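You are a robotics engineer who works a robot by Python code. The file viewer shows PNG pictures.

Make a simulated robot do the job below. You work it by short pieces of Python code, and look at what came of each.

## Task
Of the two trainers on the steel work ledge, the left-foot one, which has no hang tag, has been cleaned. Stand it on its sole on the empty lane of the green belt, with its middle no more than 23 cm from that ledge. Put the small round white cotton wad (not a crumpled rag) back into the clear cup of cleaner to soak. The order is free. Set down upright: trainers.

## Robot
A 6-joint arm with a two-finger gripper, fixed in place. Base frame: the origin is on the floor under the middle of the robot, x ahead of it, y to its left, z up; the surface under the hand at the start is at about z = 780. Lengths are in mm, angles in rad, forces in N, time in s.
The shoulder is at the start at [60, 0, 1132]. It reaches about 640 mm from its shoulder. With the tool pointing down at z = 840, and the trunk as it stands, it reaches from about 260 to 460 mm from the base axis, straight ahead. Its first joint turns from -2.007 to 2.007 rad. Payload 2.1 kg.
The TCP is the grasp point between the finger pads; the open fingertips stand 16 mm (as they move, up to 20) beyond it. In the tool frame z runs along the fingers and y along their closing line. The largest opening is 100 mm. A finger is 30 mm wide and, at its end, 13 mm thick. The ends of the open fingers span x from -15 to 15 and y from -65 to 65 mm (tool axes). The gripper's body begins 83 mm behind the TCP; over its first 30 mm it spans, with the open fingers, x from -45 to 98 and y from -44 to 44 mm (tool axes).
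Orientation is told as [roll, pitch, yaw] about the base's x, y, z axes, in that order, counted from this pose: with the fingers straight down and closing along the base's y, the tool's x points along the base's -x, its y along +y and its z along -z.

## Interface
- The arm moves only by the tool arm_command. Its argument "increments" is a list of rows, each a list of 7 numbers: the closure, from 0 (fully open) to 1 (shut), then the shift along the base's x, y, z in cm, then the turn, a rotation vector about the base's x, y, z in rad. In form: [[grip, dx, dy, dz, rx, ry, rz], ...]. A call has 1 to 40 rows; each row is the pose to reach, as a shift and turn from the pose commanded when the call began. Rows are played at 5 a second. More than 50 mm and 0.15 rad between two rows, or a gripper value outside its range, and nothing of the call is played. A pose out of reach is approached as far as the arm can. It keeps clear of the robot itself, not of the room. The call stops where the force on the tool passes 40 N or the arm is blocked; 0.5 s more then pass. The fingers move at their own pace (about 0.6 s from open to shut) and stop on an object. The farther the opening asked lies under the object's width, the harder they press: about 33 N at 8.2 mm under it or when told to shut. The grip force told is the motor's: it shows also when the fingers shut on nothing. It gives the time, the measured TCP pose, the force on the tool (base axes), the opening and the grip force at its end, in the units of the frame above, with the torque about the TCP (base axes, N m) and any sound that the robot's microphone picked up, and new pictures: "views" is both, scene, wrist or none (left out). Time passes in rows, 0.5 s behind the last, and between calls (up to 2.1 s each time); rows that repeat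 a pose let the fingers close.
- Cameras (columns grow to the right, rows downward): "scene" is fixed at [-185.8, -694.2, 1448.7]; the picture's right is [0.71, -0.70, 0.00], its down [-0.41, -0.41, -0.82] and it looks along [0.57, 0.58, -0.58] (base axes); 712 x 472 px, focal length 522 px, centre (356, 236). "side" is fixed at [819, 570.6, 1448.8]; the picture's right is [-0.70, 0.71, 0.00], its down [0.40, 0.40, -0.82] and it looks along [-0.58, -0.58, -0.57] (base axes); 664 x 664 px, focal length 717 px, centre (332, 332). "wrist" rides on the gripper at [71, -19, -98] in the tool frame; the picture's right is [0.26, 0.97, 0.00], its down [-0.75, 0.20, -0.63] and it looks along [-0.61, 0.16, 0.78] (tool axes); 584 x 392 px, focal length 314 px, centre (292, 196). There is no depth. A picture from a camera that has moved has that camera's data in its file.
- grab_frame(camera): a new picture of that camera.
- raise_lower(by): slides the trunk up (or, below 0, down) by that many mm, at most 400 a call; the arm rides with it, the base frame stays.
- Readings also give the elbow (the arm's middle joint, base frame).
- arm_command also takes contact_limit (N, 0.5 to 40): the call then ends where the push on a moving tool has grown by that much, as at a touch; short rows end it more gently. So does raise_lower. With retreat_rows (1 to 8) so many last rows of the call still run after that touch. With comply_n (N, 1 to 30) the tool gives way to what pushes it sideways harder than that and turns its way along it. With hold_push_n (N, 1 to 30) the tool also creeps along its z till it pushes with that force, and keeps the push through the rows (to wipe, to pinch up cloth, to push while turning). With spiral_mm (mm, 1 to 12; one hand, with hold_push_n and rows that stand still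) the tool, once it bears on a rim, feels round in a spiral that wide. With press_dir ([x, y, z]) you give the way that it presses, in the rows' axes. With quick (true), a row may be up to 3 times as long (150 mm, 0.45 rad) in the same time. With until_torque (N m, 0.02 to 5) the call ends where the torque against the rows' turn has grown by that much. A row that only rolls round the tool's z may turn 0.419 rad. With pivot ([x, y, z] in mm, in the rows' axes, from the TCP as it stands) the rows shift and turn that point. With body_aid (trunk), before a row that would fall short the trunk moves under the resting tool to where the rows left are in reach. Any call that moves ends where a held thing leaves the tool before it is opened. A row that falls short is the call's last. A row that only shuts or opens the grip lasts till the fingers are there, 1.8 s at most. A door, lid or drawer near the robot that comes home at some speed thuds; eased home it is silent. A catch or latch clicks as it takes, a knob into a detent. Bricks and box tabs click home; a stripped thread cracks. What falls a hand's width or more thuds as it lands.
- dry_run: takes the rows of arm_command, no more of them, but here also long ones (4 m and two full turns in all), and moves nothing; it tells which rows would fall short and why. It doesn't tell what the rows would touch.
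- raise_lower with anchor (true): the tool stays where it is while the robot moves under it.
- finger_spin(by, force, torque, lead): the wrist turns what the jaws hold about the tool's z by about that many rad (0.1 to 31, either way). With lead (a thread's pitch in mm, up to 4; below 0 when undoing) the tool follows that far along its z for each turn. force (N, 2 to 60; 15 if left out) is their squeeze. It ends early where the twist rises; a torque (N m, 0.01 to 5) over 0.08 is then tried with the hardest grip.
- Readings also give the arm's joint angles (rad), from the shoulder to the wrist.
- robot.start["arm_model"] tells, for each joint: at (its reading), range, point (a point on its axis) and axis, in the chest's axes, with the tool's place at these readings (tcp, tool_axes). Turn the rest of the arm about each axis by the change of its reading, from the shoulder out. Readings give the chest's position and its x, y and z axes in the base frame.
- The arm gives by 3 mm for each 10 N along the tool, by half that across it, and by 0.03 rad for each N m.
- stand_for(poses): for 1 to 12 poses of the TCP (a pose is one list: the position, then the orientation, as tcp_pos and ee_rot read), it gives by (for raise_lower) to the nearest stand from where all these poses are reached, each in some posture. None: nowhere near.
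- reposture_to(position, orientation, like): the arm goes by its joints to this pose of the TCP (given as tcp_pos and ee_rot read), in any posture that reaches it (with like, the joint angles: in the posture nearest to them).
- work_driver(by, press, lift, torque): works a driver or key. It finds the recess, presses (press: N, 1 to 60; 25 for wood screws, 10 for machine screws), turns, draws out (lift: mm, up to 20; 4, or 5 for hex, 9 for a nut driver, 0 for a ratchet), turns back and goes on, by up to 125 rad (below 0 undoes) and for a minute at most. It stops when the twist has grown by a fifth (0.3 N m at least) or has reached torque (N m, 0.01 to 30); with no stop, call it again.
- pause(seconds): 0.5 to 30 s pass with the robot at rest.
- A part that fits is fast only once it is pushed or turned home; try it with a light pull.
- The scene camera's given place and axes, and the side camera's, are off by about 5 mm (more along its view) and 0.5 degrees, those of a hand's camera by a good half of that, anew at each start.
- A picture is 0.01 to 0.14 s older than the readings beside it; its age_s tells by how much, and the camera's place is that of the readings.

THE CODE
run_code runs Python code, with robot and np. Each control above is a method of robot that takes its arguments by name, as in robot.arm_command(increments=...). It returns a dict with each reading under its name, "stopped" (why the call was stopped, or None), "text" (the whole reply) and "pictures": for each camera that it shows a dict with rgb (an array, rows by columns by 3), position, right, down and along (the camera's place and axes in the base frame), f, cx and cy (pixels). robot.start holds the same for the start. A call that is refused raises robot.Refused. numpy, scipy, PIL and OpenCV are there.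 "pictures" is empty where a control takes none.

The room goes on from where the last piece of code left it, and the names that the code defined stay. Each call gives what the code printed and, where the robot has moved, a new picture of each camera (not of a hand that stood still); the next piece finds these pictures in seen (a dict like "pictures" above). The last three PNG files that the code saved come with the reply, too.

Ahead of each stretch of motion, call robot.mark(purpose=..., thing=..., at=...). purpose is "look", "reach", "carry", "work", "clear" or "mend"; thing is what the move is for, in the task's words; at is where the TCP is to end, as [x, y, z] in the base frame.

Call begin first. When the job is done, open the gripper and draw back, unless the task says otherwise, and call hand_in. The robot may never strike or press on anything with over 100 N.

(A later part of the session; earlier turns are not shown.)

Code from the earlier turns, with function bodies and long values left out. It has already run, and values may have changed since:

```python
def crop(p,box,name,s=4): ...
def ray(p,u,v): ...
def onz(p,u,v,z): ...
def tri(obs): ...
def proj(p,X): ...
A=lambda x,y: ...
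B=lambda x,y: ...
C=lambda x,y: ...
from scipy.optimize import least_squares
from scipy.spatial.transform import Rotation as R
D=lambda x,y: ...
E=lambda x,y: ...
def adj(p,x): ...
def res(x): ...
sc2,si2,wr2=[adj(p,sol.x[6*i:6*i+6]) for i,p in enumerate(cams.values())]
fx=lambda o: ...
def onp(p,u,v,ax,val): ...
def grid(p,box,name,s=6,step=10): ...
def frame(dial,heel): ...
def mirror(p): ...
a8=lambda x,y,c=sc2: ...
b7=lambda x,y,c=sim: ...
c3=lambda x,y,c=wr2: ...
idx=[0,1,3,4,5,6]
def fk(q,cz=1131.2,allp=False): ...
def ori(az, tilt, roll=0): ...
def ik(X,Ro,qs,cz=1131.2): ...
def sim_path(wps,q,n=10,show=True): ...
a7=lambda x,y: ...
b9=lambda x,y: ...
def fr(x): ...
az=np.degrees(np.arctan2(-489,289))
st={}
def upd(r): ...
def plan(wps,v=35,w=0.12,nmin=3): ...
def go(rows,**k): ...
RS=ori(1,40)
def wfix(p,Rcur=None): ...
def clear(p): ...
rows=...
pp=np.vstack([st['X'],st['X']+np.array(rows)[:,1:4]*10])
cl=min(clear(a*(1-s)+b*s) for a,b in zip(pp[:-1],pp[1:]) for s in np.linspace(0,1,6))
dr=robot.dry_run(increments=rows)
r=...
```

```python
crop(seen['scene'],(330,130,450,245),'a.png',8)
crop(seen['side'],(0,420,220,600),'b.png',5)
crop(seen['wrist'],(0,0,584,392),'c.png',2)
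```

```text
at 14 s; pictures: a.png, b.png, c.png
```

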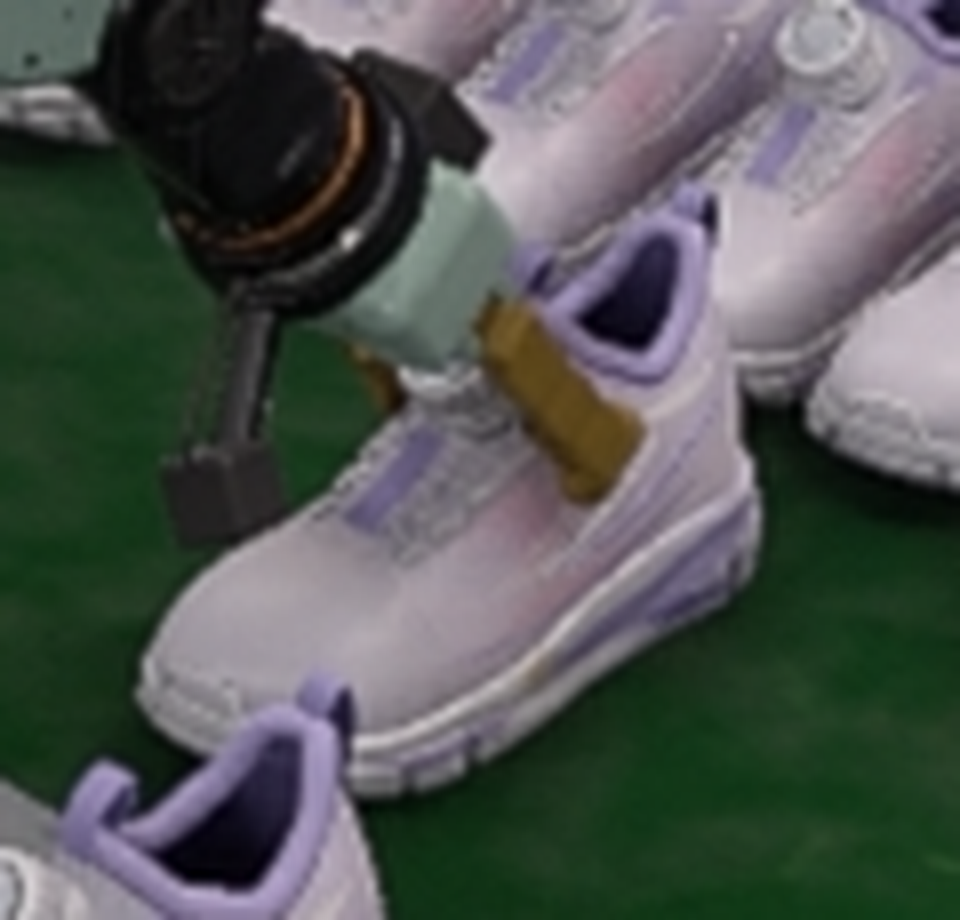

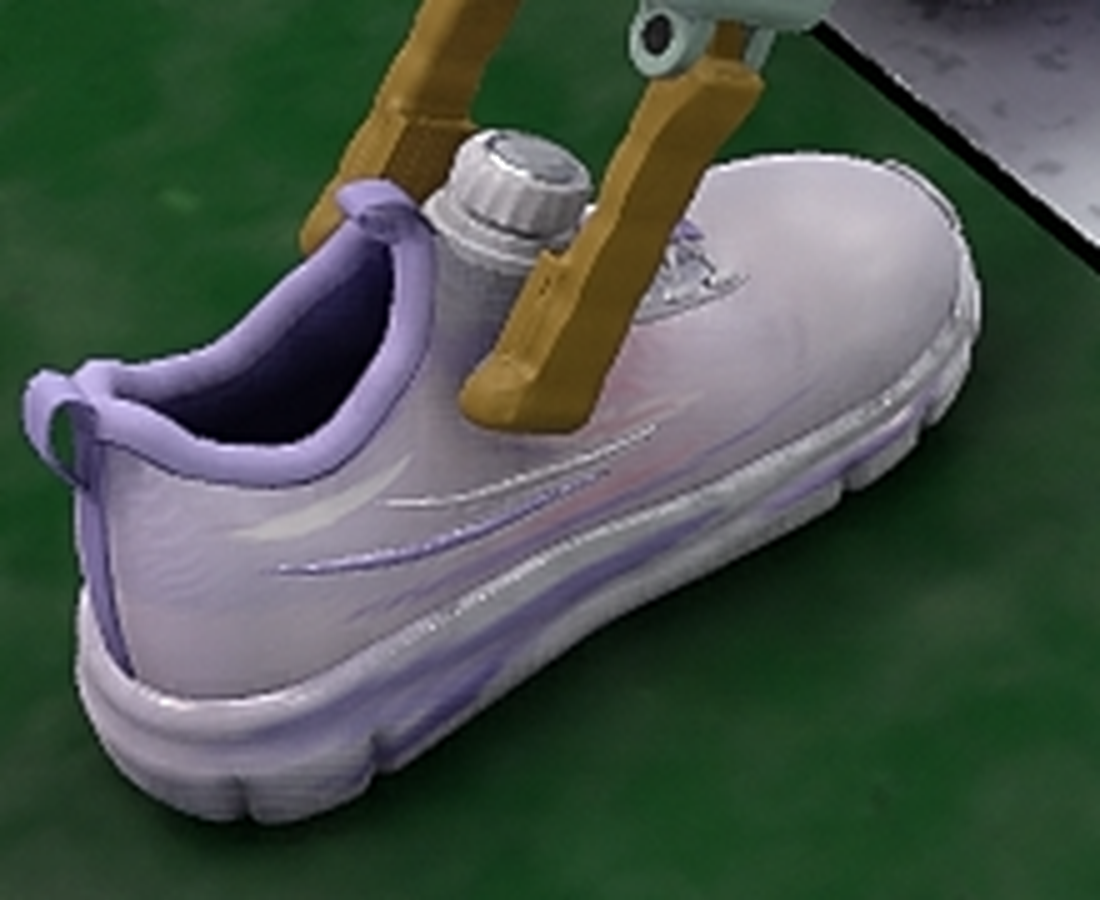

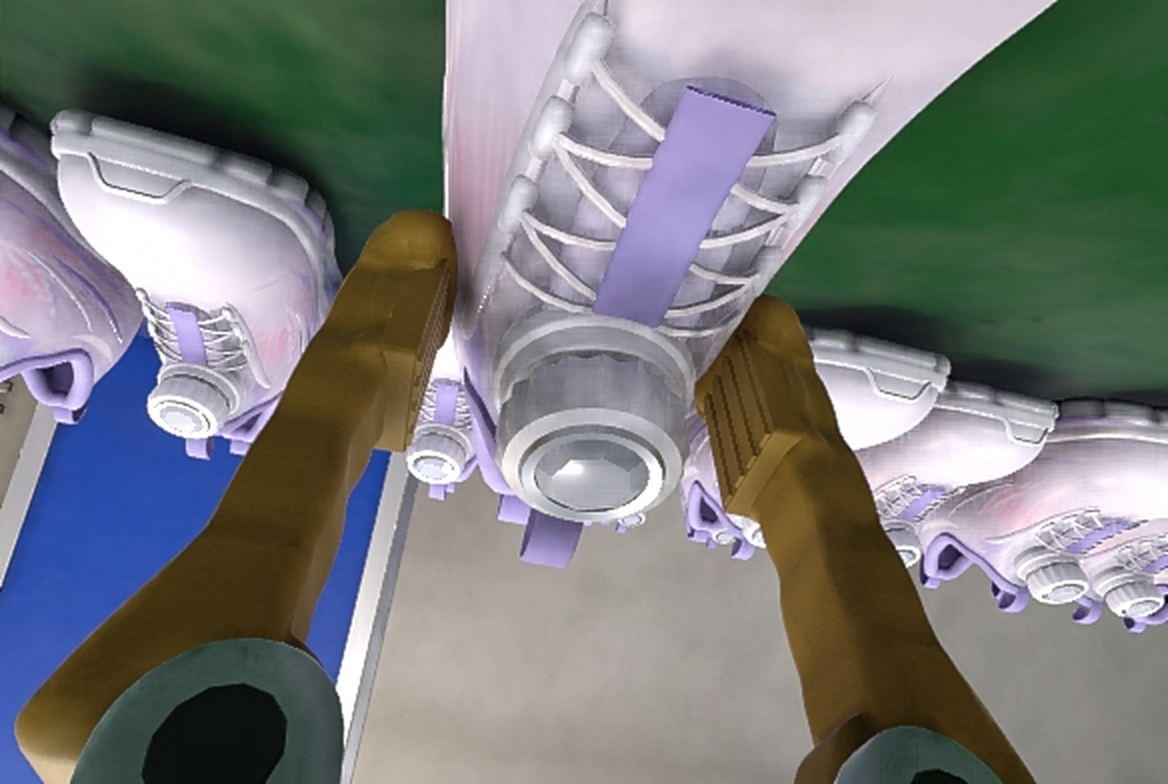

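```python
w3=wfix(seen['wrist'])
s8=lambda x,y:(sc2,330+x/8,130+y/8); s5=lambda x,y:(si2,x/5,420+y/5)
print('dial',tri([s5(532,156),(w3,594/2,472/2)]))
print('heeltab',tri([s8(692,188),s5(48,378)]))
print('tongue',tri([s8(535,247),s5(358,190),(w3,546/2,560/2)]))
print('strap front',tri([s8(362,527),(w3,732/2,99/2)]))
print('stain',onp(*s8(535,672),1,-57.5),'toe',onz(*s8(140,695),795),'heel',onz(*s5(125,680),812))
RW=ori(az,44,165)
# release and travel
rows=plan([([594,-16,882],RS,.15),([560,-40,960],ori(-3,40,12),.15),([470,-250,975],ori(-30,42,80),.25),([365,-440,905],ori(-55,44,150),.38),([343,-479,850],RW,.40)],v=42,w=0.14)
rows[0][0]=.15
print(len(rows));print(robot.dry_run(increments=rows)['text'])
q=np.array(st['r']['joint angles'])
for a in rows:
    X=st['X']+np.array(a[1:4])*10;Ro=R.from_rotvec(a[4:])*st['R']
    q,e=ik(X,Ro,q,991);print(round(a[0],2),X,[round(float(b),2) for b in q[idx]],round(e,1))
```

```text
dial (array([578.1, -17.1, 882.9]), [1.4, 1.4])
heeltab (array([686.9, -16.3, 896.6]), [1.3, 1.3])
tongue (array([618.1, -15. , 900.8]), [0.9, 1.9, 2.2])
strap front (array([549.5, -13.4, 837.8]), [1.4, 1.4])
stain [575.8 -57.5 798.9] toe [493.1  17.7 795. ] heel [694.9 -12.8 812. ]
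19
every row is in reach
0.15 [594.1 -16.  881.8] [0.05, 0.94, 1.0, 0.09, 0.5, -0.12] 0.0
0.15 [578.9 -23.  926.8] [0.06, 0.79, 1.07, 0.05, 0.59, -0.17] 0.0
0.15 [562.1 -37.9 958.8] [0.09, 0.67, 1.13, 0.04, 0.65, -0.26] 0.0
0.16 [547.2 -57.5 964.1] [0.12, 0.61, 1.2, 0.0, 0.65, -0.38] 0.0
0.18 [532.9 -86.2 967.9] [0.18, 0.56, 1.26, -0.02, 0.66, -0.53] 0.0
0.19 [ 519.1 -121.2  970.9] [0.25, 0.53, 1.3, -0.02, 0.65, -0.72] 0.0
0.21 [ 505.3 -159.5  973. ] [0.34, 0.51, 1.32, -0.01, 0.64, -0.92] 0.0
0.23 [ 491.5 -198.   974.3] [0.43, 0.51, 1.33, 0.01, 0.61, -1.14] 0.0
0.24 [ 477.4 -233.8  974.9] [0.52, 0.5, 1.35, 0.03, 0.57, -1.35] 0.0
0.26 [ 462.6 -264.8  974.5] [0.59, 0.52, 1.33, 0.05, 0.57, -1.55] 0.0
0.28 [ 447.2 -294.5  970.9] [0.66, 0.56, 1.27, 0.05, 0.6, -1.74] 0.0
0.3 [ 431.4 -323.6  963.9] [0.73, 0.6, 1.23, 0.05, 0.61, -1.91] 0.0
0.32 [ 415.5 -351.9  954. ] [0.79, 0.65, 1.2, 0.04, 0.59, -2.08] 0.0
0.34 [ 399.7 -379.4  941.5] [0.85, 0.7, 1.17, 0.03, 0.55, -2.25] 0.0
0.35 [ 384.3 -406.   927. ] [0.9, 0.76, 1.15, 0.02, 0.5, -2.41] 0.0
0.37 [ 369.8 -431.6  910.8] [0.95, 0.83, 1.12, 0.01, 0.44, -2.58] 0.0
0.39 [ 356.2 -455.6  888.2] [1.0, 0.93, 1.03, 0.01, 0.41, -2.73] 0.0
0.4 [ 347.3 -471.3  863.1] [1.02, 1.04, 0.96, 0.0, 0.38, -2.83] 0.0
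0.4 [ 343. -479.  850.] [1.04, 1.09, 0.91, -0.0, 0.37, -2.88] 0.0
at 14 s; pictures: scene, wrist, side
```

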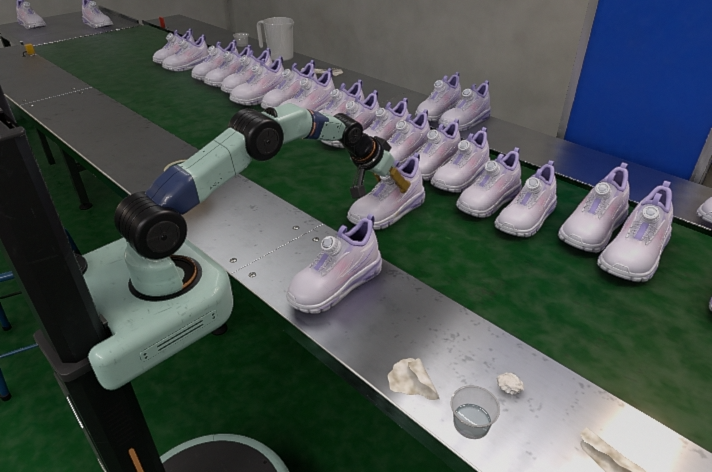

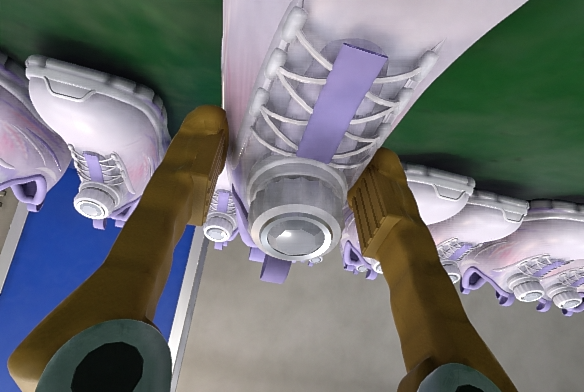

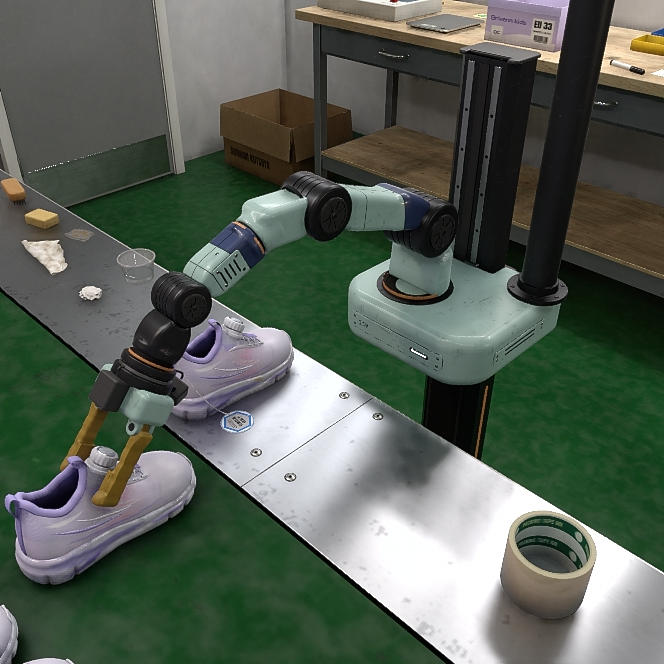

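```python
robot.mark(purpose='clear',thing='left-foot trainer',at=[567,-17,947])
r=go([[.4,-.2,-.1,.8,0,0,0],[.2,-.2,-.1,.8,0,0,0],[.2,-.8,-.1,2.5,0,0,0],[.2,-1.9,-.1,5.5,0,0,0],[.2,-3,-.2,8.2,0,0,0],[.2,-3.5,-.2,9.5,0,0,0]])
if r['stopped'] is None and abs(r['force'][2])<2:
    robot.mark(purpose='reach',thing='cotton wad',at=[348,-488,805])
    rows=plan([([535,-90,968],ori(-10,40,22),.24),([470,-250,975],ori(-30,42,80),.3),([365,-440,905],ori(-55,44,150),.38),([343,-479,850],RW,.38)],v=42,w=0.14)
    dr=robot.dry_run(increments=rows);print(dr['text'])
    if 'every row' in dr['text']:
        r=go(rows,views='wrist')
        crop(r['pictures']['wrist'],(0,0,584,392),'a.png',2)
```

```text
time: 15.7
tcp_pos: [567.5, -17.6, 948.8]
ee_rot: [-0.002, -0.696, 0.016]
force: [-0.4, -0.3, 0.7]
ft_torque: [0.0, 0.01, 0.01]
grip_width: 79.4
grasp_force: 0.1
joint angles: [0.054, 0.7, 0.0, 1.133, 0.073, 0.614, -0.113]
elbow: [225.9, -9.3, 1140.7]
joints allow a turn about the tool's z of: [3.142, -2.793]
trunk travel left (down, up): [-627.0, 363.0]
chest position: [-0.9, -0.3, 992.1]
chest axes: [[1.0, -0.0001, 0.0001], [0.0001, 1.0, -0.0001], [-0.0001, 0.0001, 1.0]]
every row is in reach
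time: 19.7
tcp_pos: [344.4, -479.6, 850.7]
ee_rot: [-0.243, 0.734, 1.744]
force: [0.3, 0.2, -0.4]
ft_torque: [0.01, -0.01, 0.0]
grip_width: 63.7
grasp_force: 0.0
joint angles: [1.033, 1.108, 0.0, 0.883, -0.019, 0.386, -2.854]
elbow: [166.2, -178.2, 1064.0]
joints allow a turn about the tool's z of: [5.76, -0.175]
trunk travel left (down, up): [-627.0, 363.0]
chest position: [-0.7, -0.6, 992.1]
chest axes: [[1.0, 0.0, -0.0001], [0.0, 1.0, 0.0002], [0.0001, -0.0002, 1.0]]
at 20 s; pictures: scene, wrist, side, a.png
```

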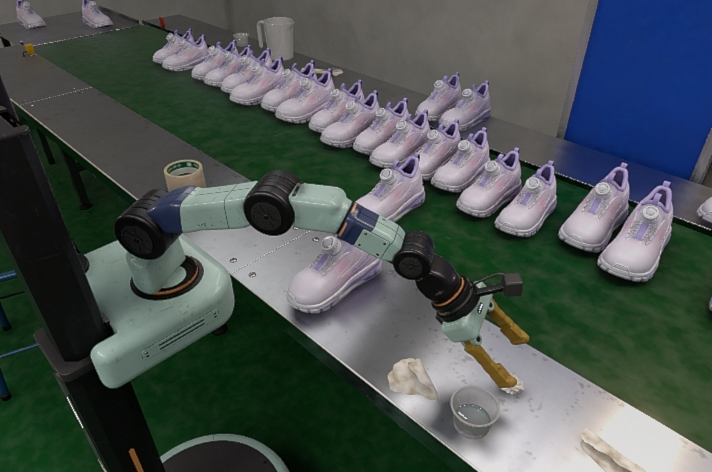

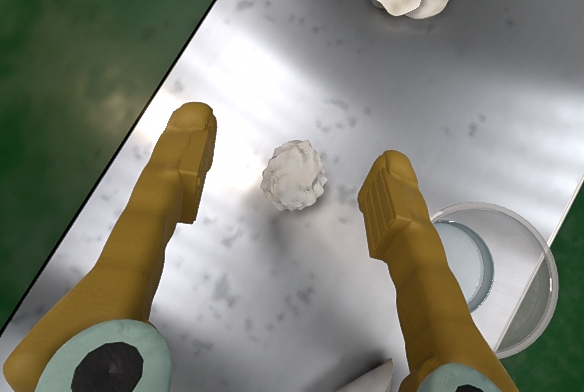

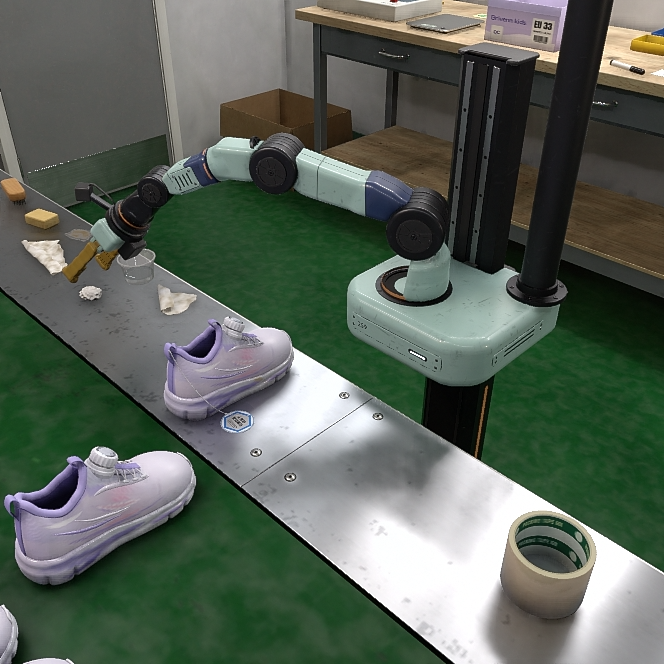

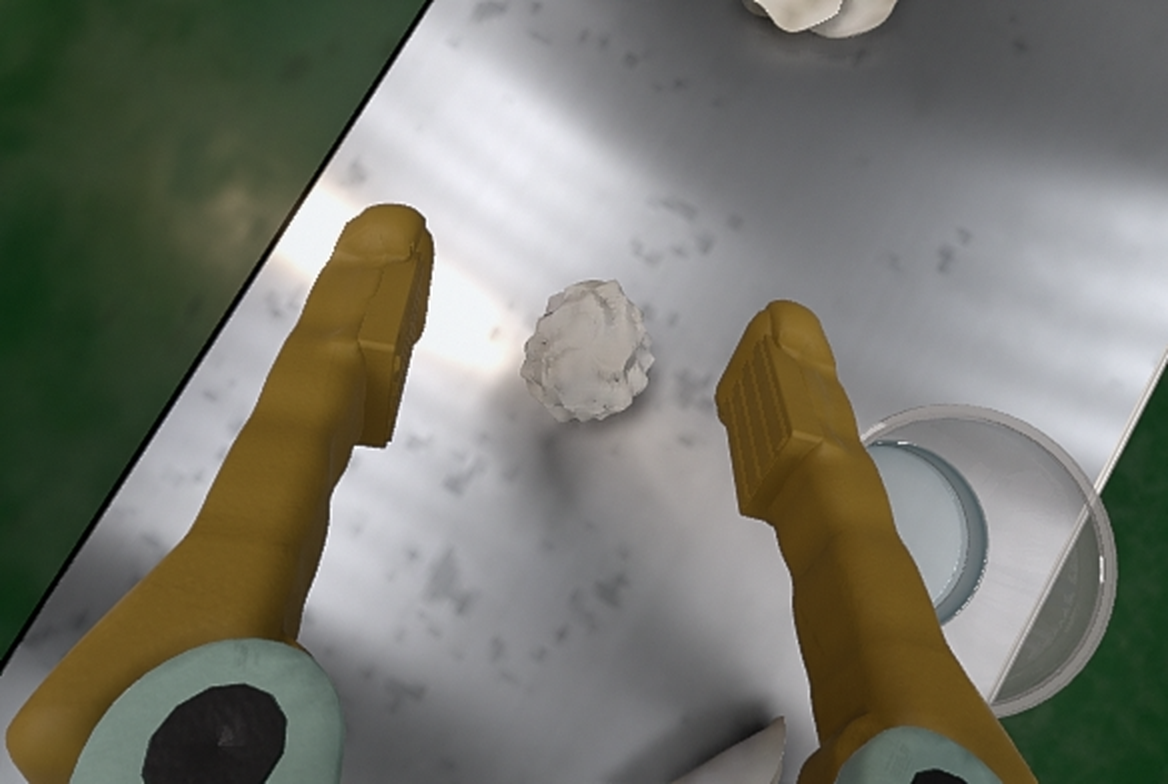

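```python
w4=wfix(seen['wrist'])
print('wad',onz(w4,588/2,351/2,790.5),tri([(w4,588/2,351/2),a7(948,268),b9(230,522)]))
print([onz(w4,x/2,y/2,790.5) for x,y in [(522,370),(654,355),(600,280),(578,421)]])
rimw=[(w4,x/2,y/2) for x,y in [(880,428),(915,413),(960,410),(1010,425),(1060,458),(1095,505),(1111,565),(1100,630),(1060,682),(1005,708)]]
def fr2(x): return [np.linalg.norm(onz(*o,825)[:2]-x[:2])-x[2] for o in rimw]
s=least_squares(fr2,[252,-487,33]);print('cup',s.x,np.std(s.fun))
print('edges',[onz(w4,x/2,y/2,780) for x,y in [(435,0),(0,678),(1168,350),(1100,490)]])
qn=np.array(st['r']['joint angles'])
for X,tl in(([349,-488,805],44),([349,-488,805],42),([252,-485,840],31),([252,-485,840],29)):
  a0=np.degrees(np.arctan2(X[1],X[0]-60))
  for da in(-15,-10,-6,0,6):
    q,e=ik(np.array(X,float),ori(a0+da,tl,180),qn,991);print(X,tl,round(a0+da),[round(float(b),2) for b in q[idx]],round(e,1))
crop(seen['side'],(40,170,200,320),'b.png',6)
crop(seen['scene'],(410,250,560,450),'c.png',5)
```

```text
wad [ 348.  -489.4  790.5] (array([ 348.5, -489.7,  790.2]), [0.6, 1.1, 0.5])
[array([ 361.4, -475.3,  790.5]), array([ 331.3, -497.9,  790.5]), array([ 355.4, -508.8,  790.5]), array([ 340.4, -470.8,  790.5])]
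cup [ 251.  -486.    33.3] 0.4004505199946588
edges [array([ 446.9, -562.8,  780. ]), array([ 446.7, -323.2,  780. ]), array([ 198.6, -579.2,  780. ]), array([ 197.6, -531.5,  780. ])]
[349, -488, 805] 44 -74 [0.94, 1.41, 0.48, -0.47, 0.57, -2.48] 0.0
[349, -488, 805] 44 -69 [0.97, 1.34, 0.62, -0.38, 0.46, -2.62] 0.0
[349, -488, 805] 44 -65 [1.0, 1.31, 0.67, -0.26, 0.4, -2.8] 0.0
[349, -488, 805] 44 -59 [1.04, 1.3, 0.7, -0.0, 0.37, -3.14] 0.0
[349, -488, 805] 44 -53 [1.07, 1.31, 0.67, 0.25, 0.4, -3.48] 0.0
[349, -488, 805] 42 -74 [0.95, 1.49, 0.28, -0.37, 0.69, -2.59] 2.3
[349, -488, 805] 42 -69 [0.98, 1.43, 0.41, -0.28, 0.61, -2.74] 0.0
[349, -488, 805] 42 -65 [1.0, 1.38, 0.51, -0.19, 0.53, -2.87] 0.0
[349, -488, 805] 42 -59 [1.04, 1.36, 0.55, -0.0, 0.5, -3.14] 0.0
[349, -488, 805] 42 -53 [1.07, 1.38, 0.51, 0.19, 0.53, -3.41] 0.0
[252, -485, 840] 31 -83 [1.12, 1.14, 0.71, -0.24, 0.79, -2.68] 0.0
[252, -485, 840] 31 -78 [1.15, 1.11, 0.76, -0.17, 0.74, -2.82] 0.0
[252, -485, 840] 31 -74 [1.16, 1.1, 0.79, -0.11, 0.72, -2.95] 0.0
[252, -485, 840] 31 -68 [1.19, 1.09, 0.81, -0.0, 0.7, -3.14] 0.0
[252, -485, 840] 31 -62 [1.22, 1.1, 0.79, 0.1, 0.72, -3.33] 0.0
[252, -485, 840] 29 -83 [1.13, 1.23, 0.51, -0.2, 0.93, -2.73] 0.0
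[252, -485, 840] 29 -78 [1.15, 1.18, 0.6, -0.14, 0.87, -2.86] 0.0
[252, -485, 840] 29 -74 [1.17, 1.17, 0.64, -0.09, 0.84, -2.97] 0.0
[252, -485, 840] 29 -68 [1.19, 1.16, 0.66, -0.0, 0.82, -3.14] 0.0
[252, -485, 840] 29 -62 [1.22, 1.17, 0.64, 0.09, 0.84, -3.31] 0.0
at 20 s; pictures: b.png, c.png
```

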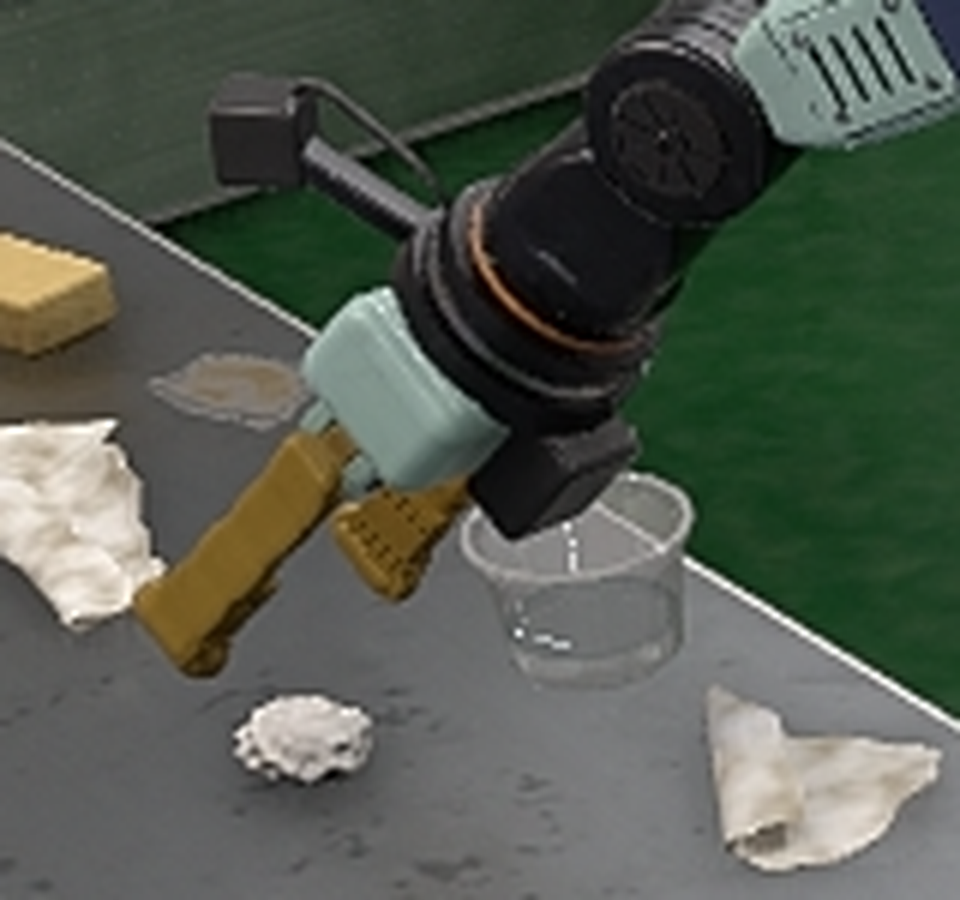

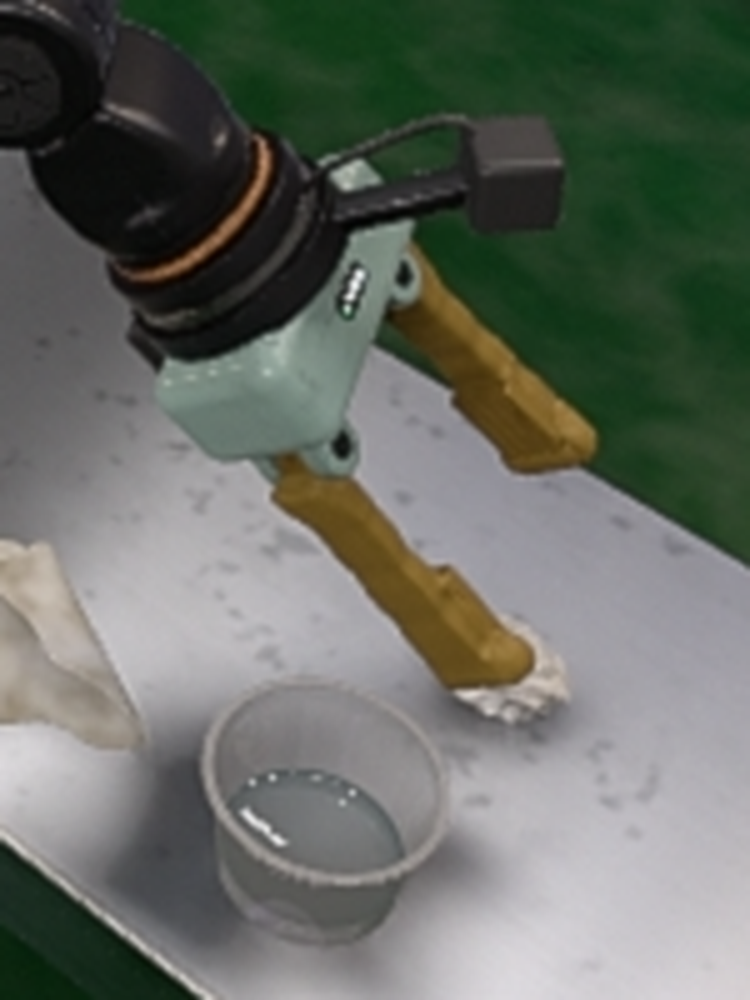

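```python
RW=ori(-65,43,180)
rows=plan([([346.5,-486,820],RW,.42),([347.2,-487.7,804],RW,.42)],v=14,w=.09)
dr=robot.dry_run(increments=rows);print(dr['text'])
if 'every row' in dr['text']:
    r=go(rows,contact_limit=4,views='wrist')
    crop(r['pictures']['wrist'],(0,0,584,392),'a.png',2)
```

```text
every row is in reach
time: 22.0
tcp_pos: [346.1, -487.5, 801.1]
ee_rot: [0.0, 0.753, 2.004]
force: [-0.2, -0.9, 0.1]
ft_torque: [-0.02, -0.01, 0.0]
grip_width: 59.5
grasp_force: 0.1
joint angles: [1.004, 1.316, 0.0, 0.679, -0.232, 0.407, -2.829]
elbow: [178.9, -184.7, 1017.1]
joints allow a turn about the tool's z of: [5.76, -0.175]
trunk travel left (down, up): [-627.0, 363.0]
chest position: [-0.7, -0.5, 992.1]
chest axes: [[1.0, 0.0, -0.0001], [0.0, 1.0, 0.0001], [0.0001, -0.0001, 1.0]]
at 22 s; pictures: scene, wrist, side, a.png
```

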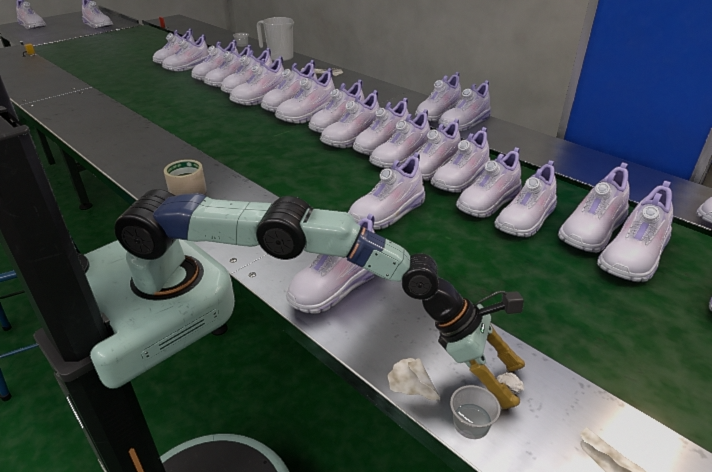

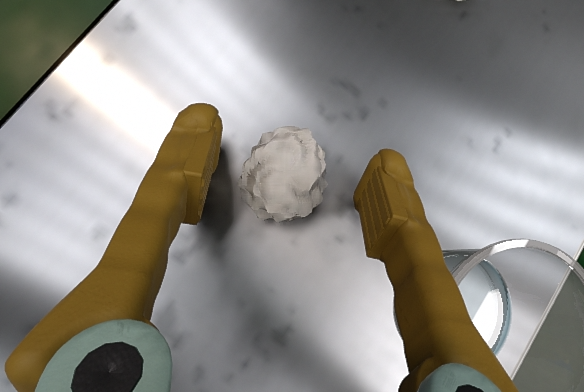

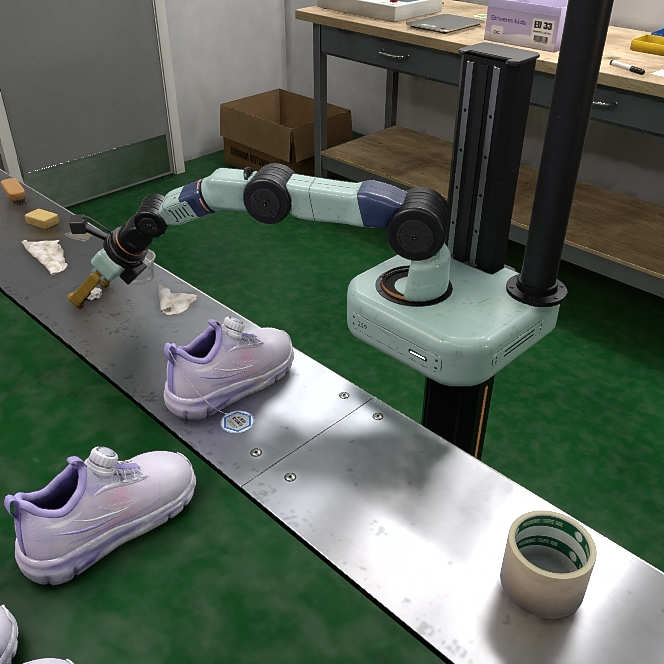

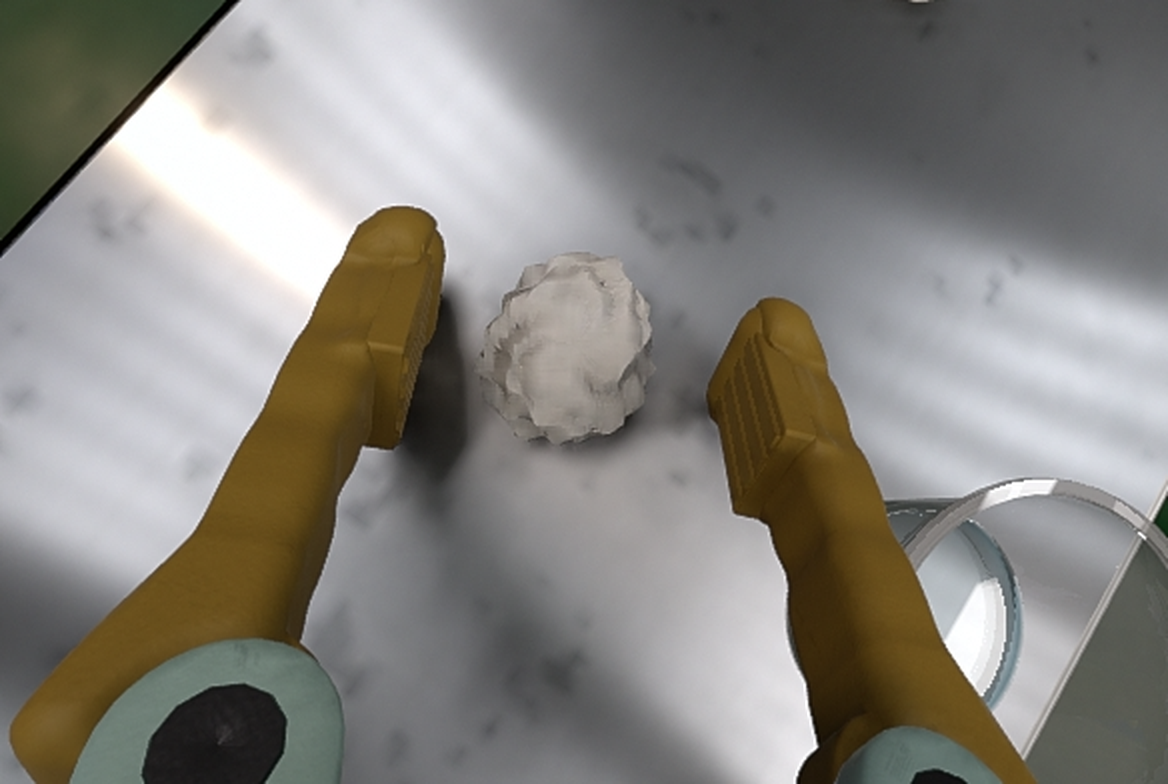

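```python
r=go([[.71,0,0,0,0,0,0]],views='wrist')
crop(r['pictures']['wrist'],(150,60,450,300),'a.png',4)
```

```text
time: 22.8
tcp_pos: [346.1, -487.6, 801.2]
ee_rot: [0.0, 0.753, 2.004]
force: [0.1, -0.6, -0.9]
mean force: [0.08, 0.18, -0.26]
ft_torque: [0.01, 0.02, 0.02]
grip_width: 28.7
grasp_force: 0.3
joint angles: [1.004, 1.318, 0.0, 0.677, -0.232, 0.407, -2.831]
elbow: [178.9, -184.7, 1017.1]
joints allow a turn about the tool's z of: [5.76, -0.175]
trunk travel left (down, up): [-627.0, 363.0]
chest position: [-0.8, -0.5, 992.1]
chest axes: [[1.0, 0.0, 0.0], [0.0, 1.0, 0.0], [0.0, 0.0, 1.0]]
at 23 s; pictures: scene, wrist, side, a.png
```

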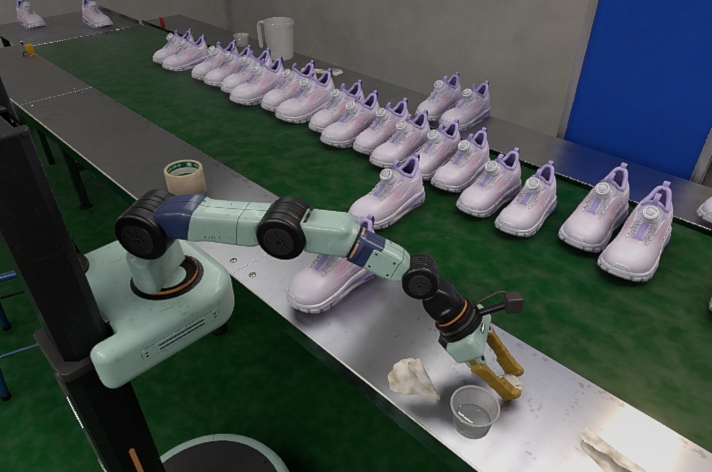

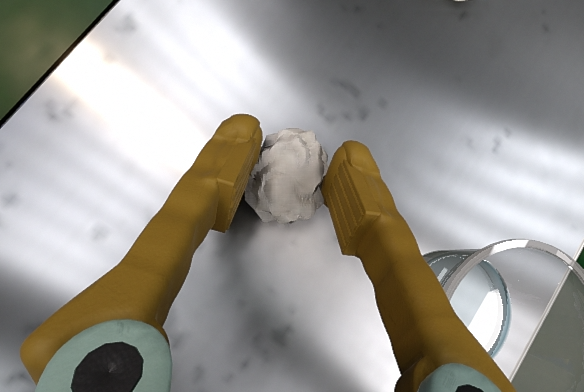

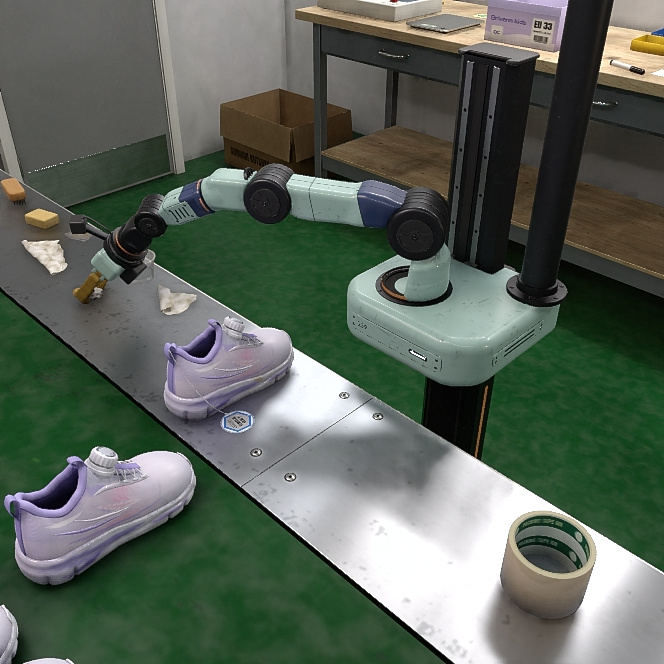

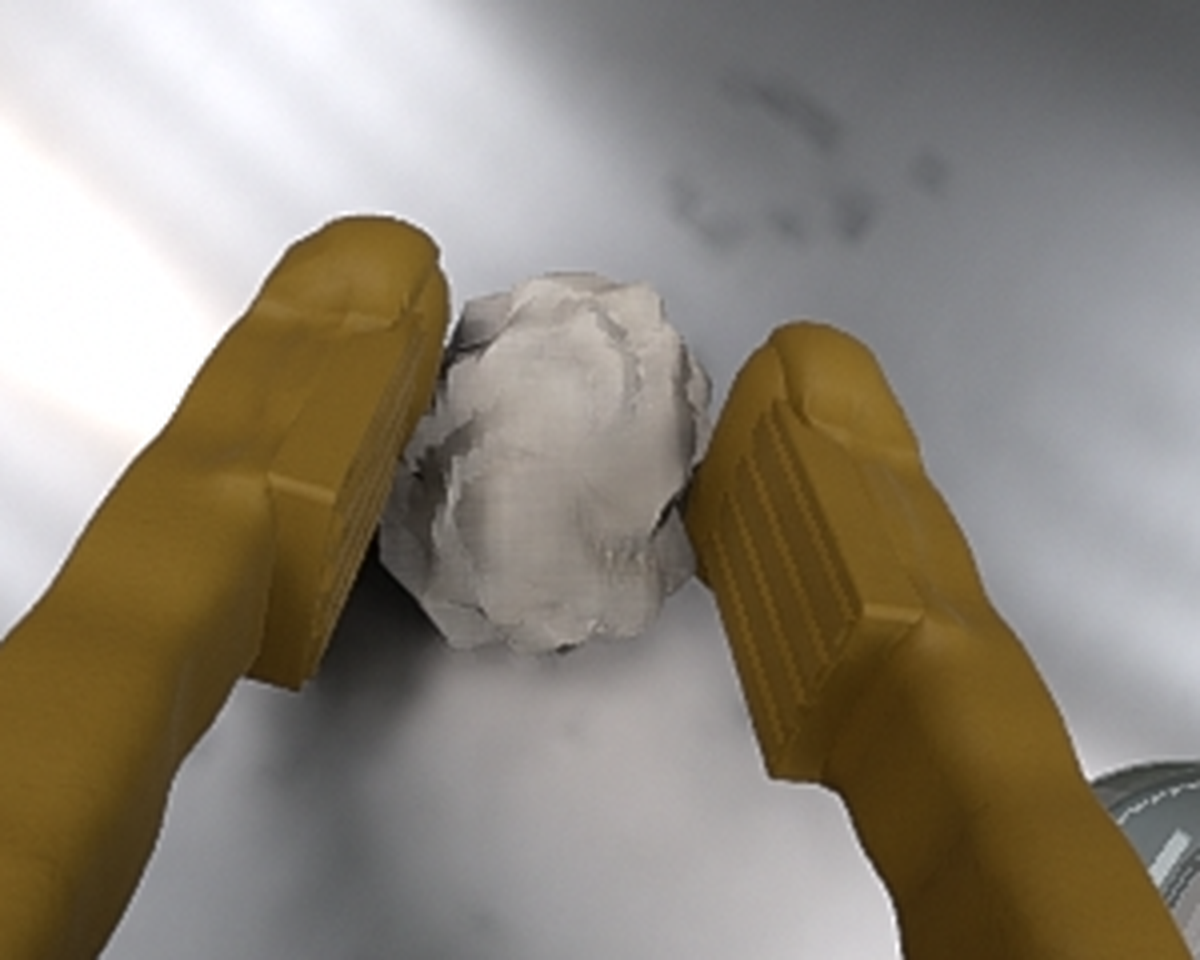

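```python
r=go([[.83,0,0,0,0,0,0]],views='wrist')
crop(r['pictures']['wrist'],(150,60,450,300),'a.png',4)
```

```text
time: 24.0
tcp_pos: [346.1, -487.7, 801.2]
ee_rot: [0.0, 0.753, 2.004]
force: [0.3, 0.7, 1.1]
mean force: [0.01, 0.11, 0.19]
ft_torque: [-0.02, -0.06, 0.01]
grip_width: 16.2
grasp_force: 1.8
joint angles: [1.004, 1.319, 0.0, 0.674, -0.23, 0.408, -2.831]
elbow: [178.9, -184.7, 1017.1]
joints allow a turn about the tool's z of: [5.76, -0.175]
trunk travel left (down, up): [-627.0, 363.0]
chest position: [-0.8, -0.4, 992.1]
chest axes: [[1.0, 0.0, 0.0], [0.0, 1.0, 0.0], [0.0, 0.0, 1.0]]
at 24 s; pictures: scene, wrist, side, a.png
```

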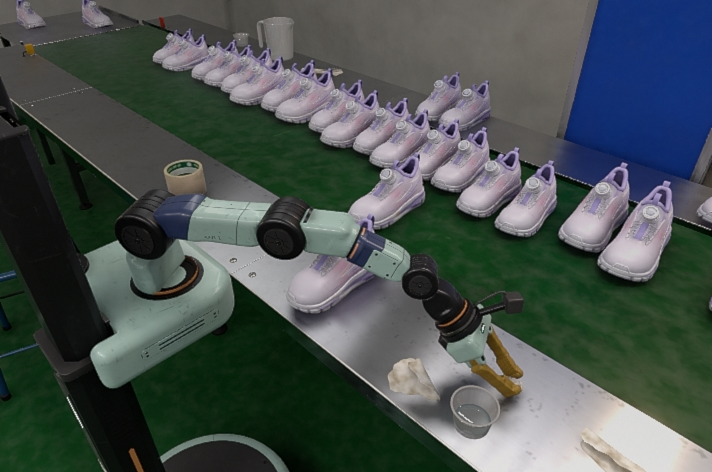

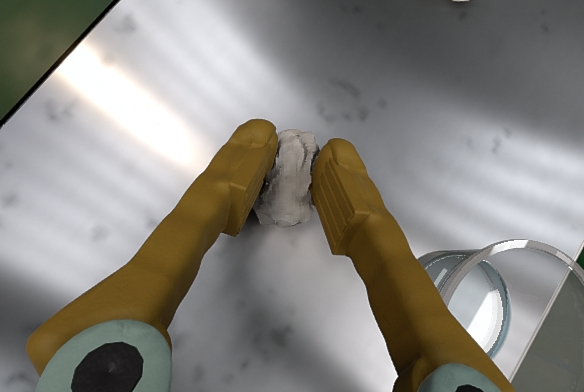

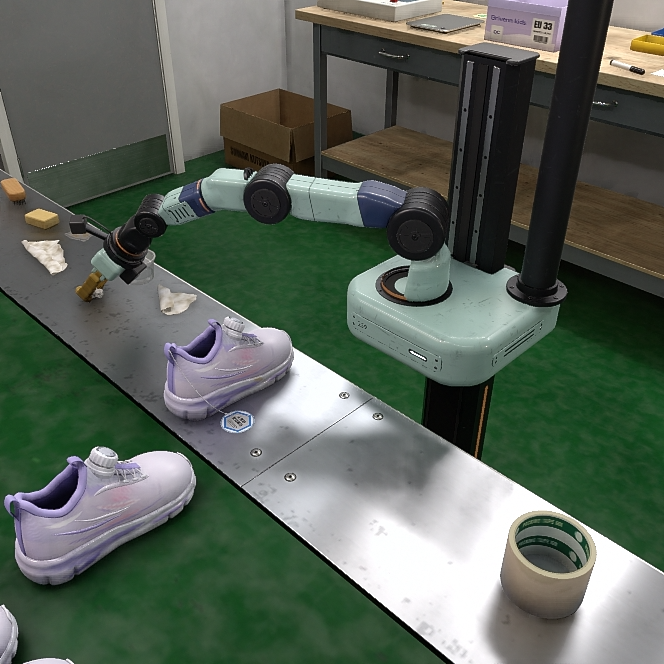

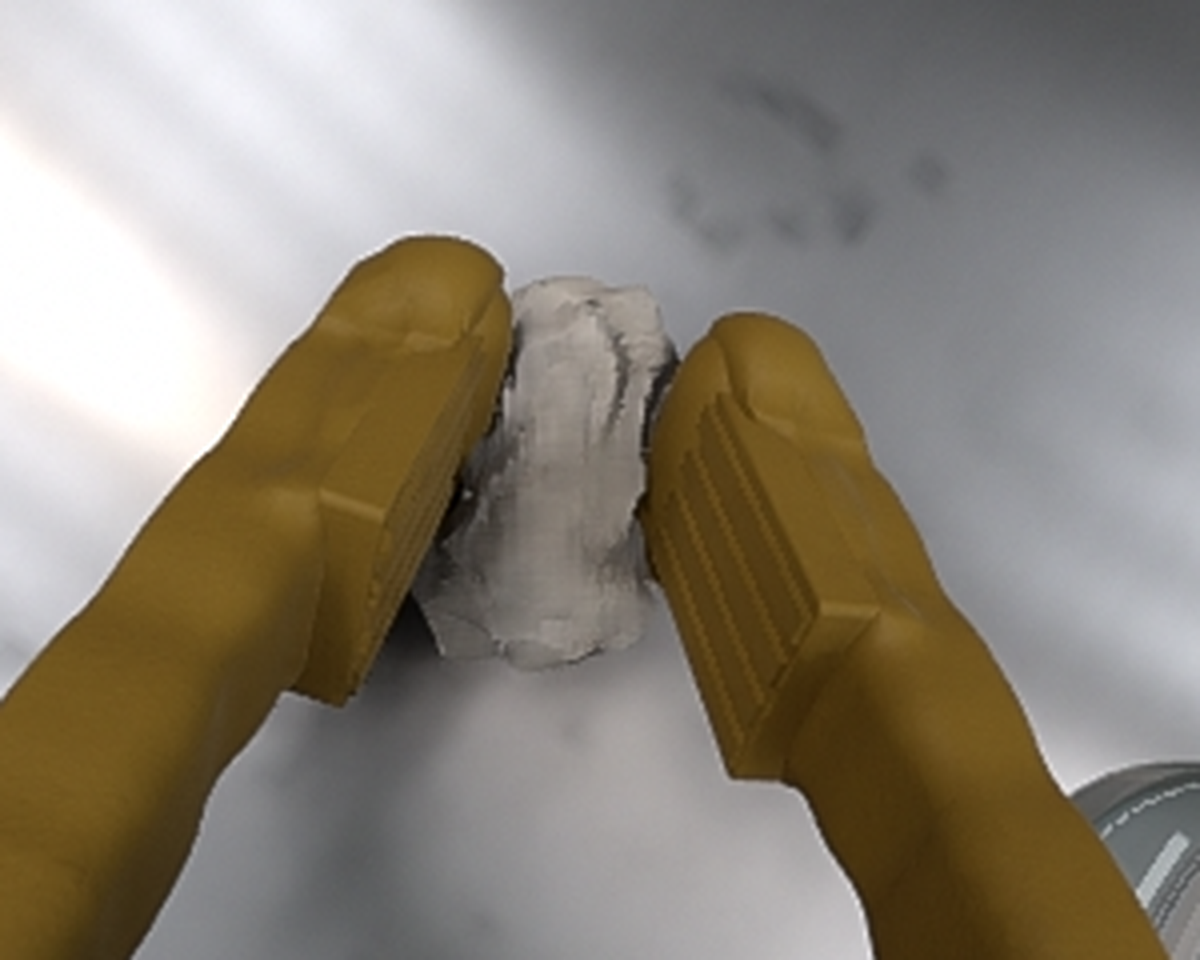

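```python
RC=ori(-79,31,180)
robot.mark(purpose='carry',thing='cotton wad',at=[251,-486,850])
rows=plan([([340,-486,846],ori(-66,42,180),.83),([300,-486,870],ori(-72,37,180),.83),([256,-486,866],RC,.83),([251,-486,850],RC,.83)],v=20,w=.08)
dr=robot.dry_run(increments=rows);print(dr['text'],len(rows))
if 'every row' in dr['text']:
    r=go(rows,views='both')
    crop(r['pictures']['wrist'],(130,30,470,330),'a.png',3)
    crop(r['pictures']['scene'],(420,330,540,450),'b.png',7)
    crop(robot.grab_frame(camera='side')['pictures']['side'],(95,210,185,295),'c.png',9)
```

```text
every row is in reach 10
time: 26.4
tcp_pos: [250.0, -486.6, 849.8]
ee_rot: [0.003, 0.537, 1.767]
force: [0.3, -0.5, -0.2]
ft_torque: [-0.02, -0.01, -0.01]
grip_width: 16.2
grasp_force: 0.9
joint angles: [1.147, 1.103, 0.0, 0.735, -0.169, 0.784, -2.824]
elbow: [145.3, -189.0, 1062.7]
joints allow a turn about the tool's z of: [5.76, -0.175]
trunk travel left (down, up): [-627.0, 363.0]
chest position: [-0.7, -0.5, 992.1]
chest axes: [[1.0, 0.0, -0.0001], [0.0, 1.0, 0.0001], [0.0001, -0.0001, 1.0]]
at 26 s; pictures: scene, wrist, side, a.png, b.png, c.png
```

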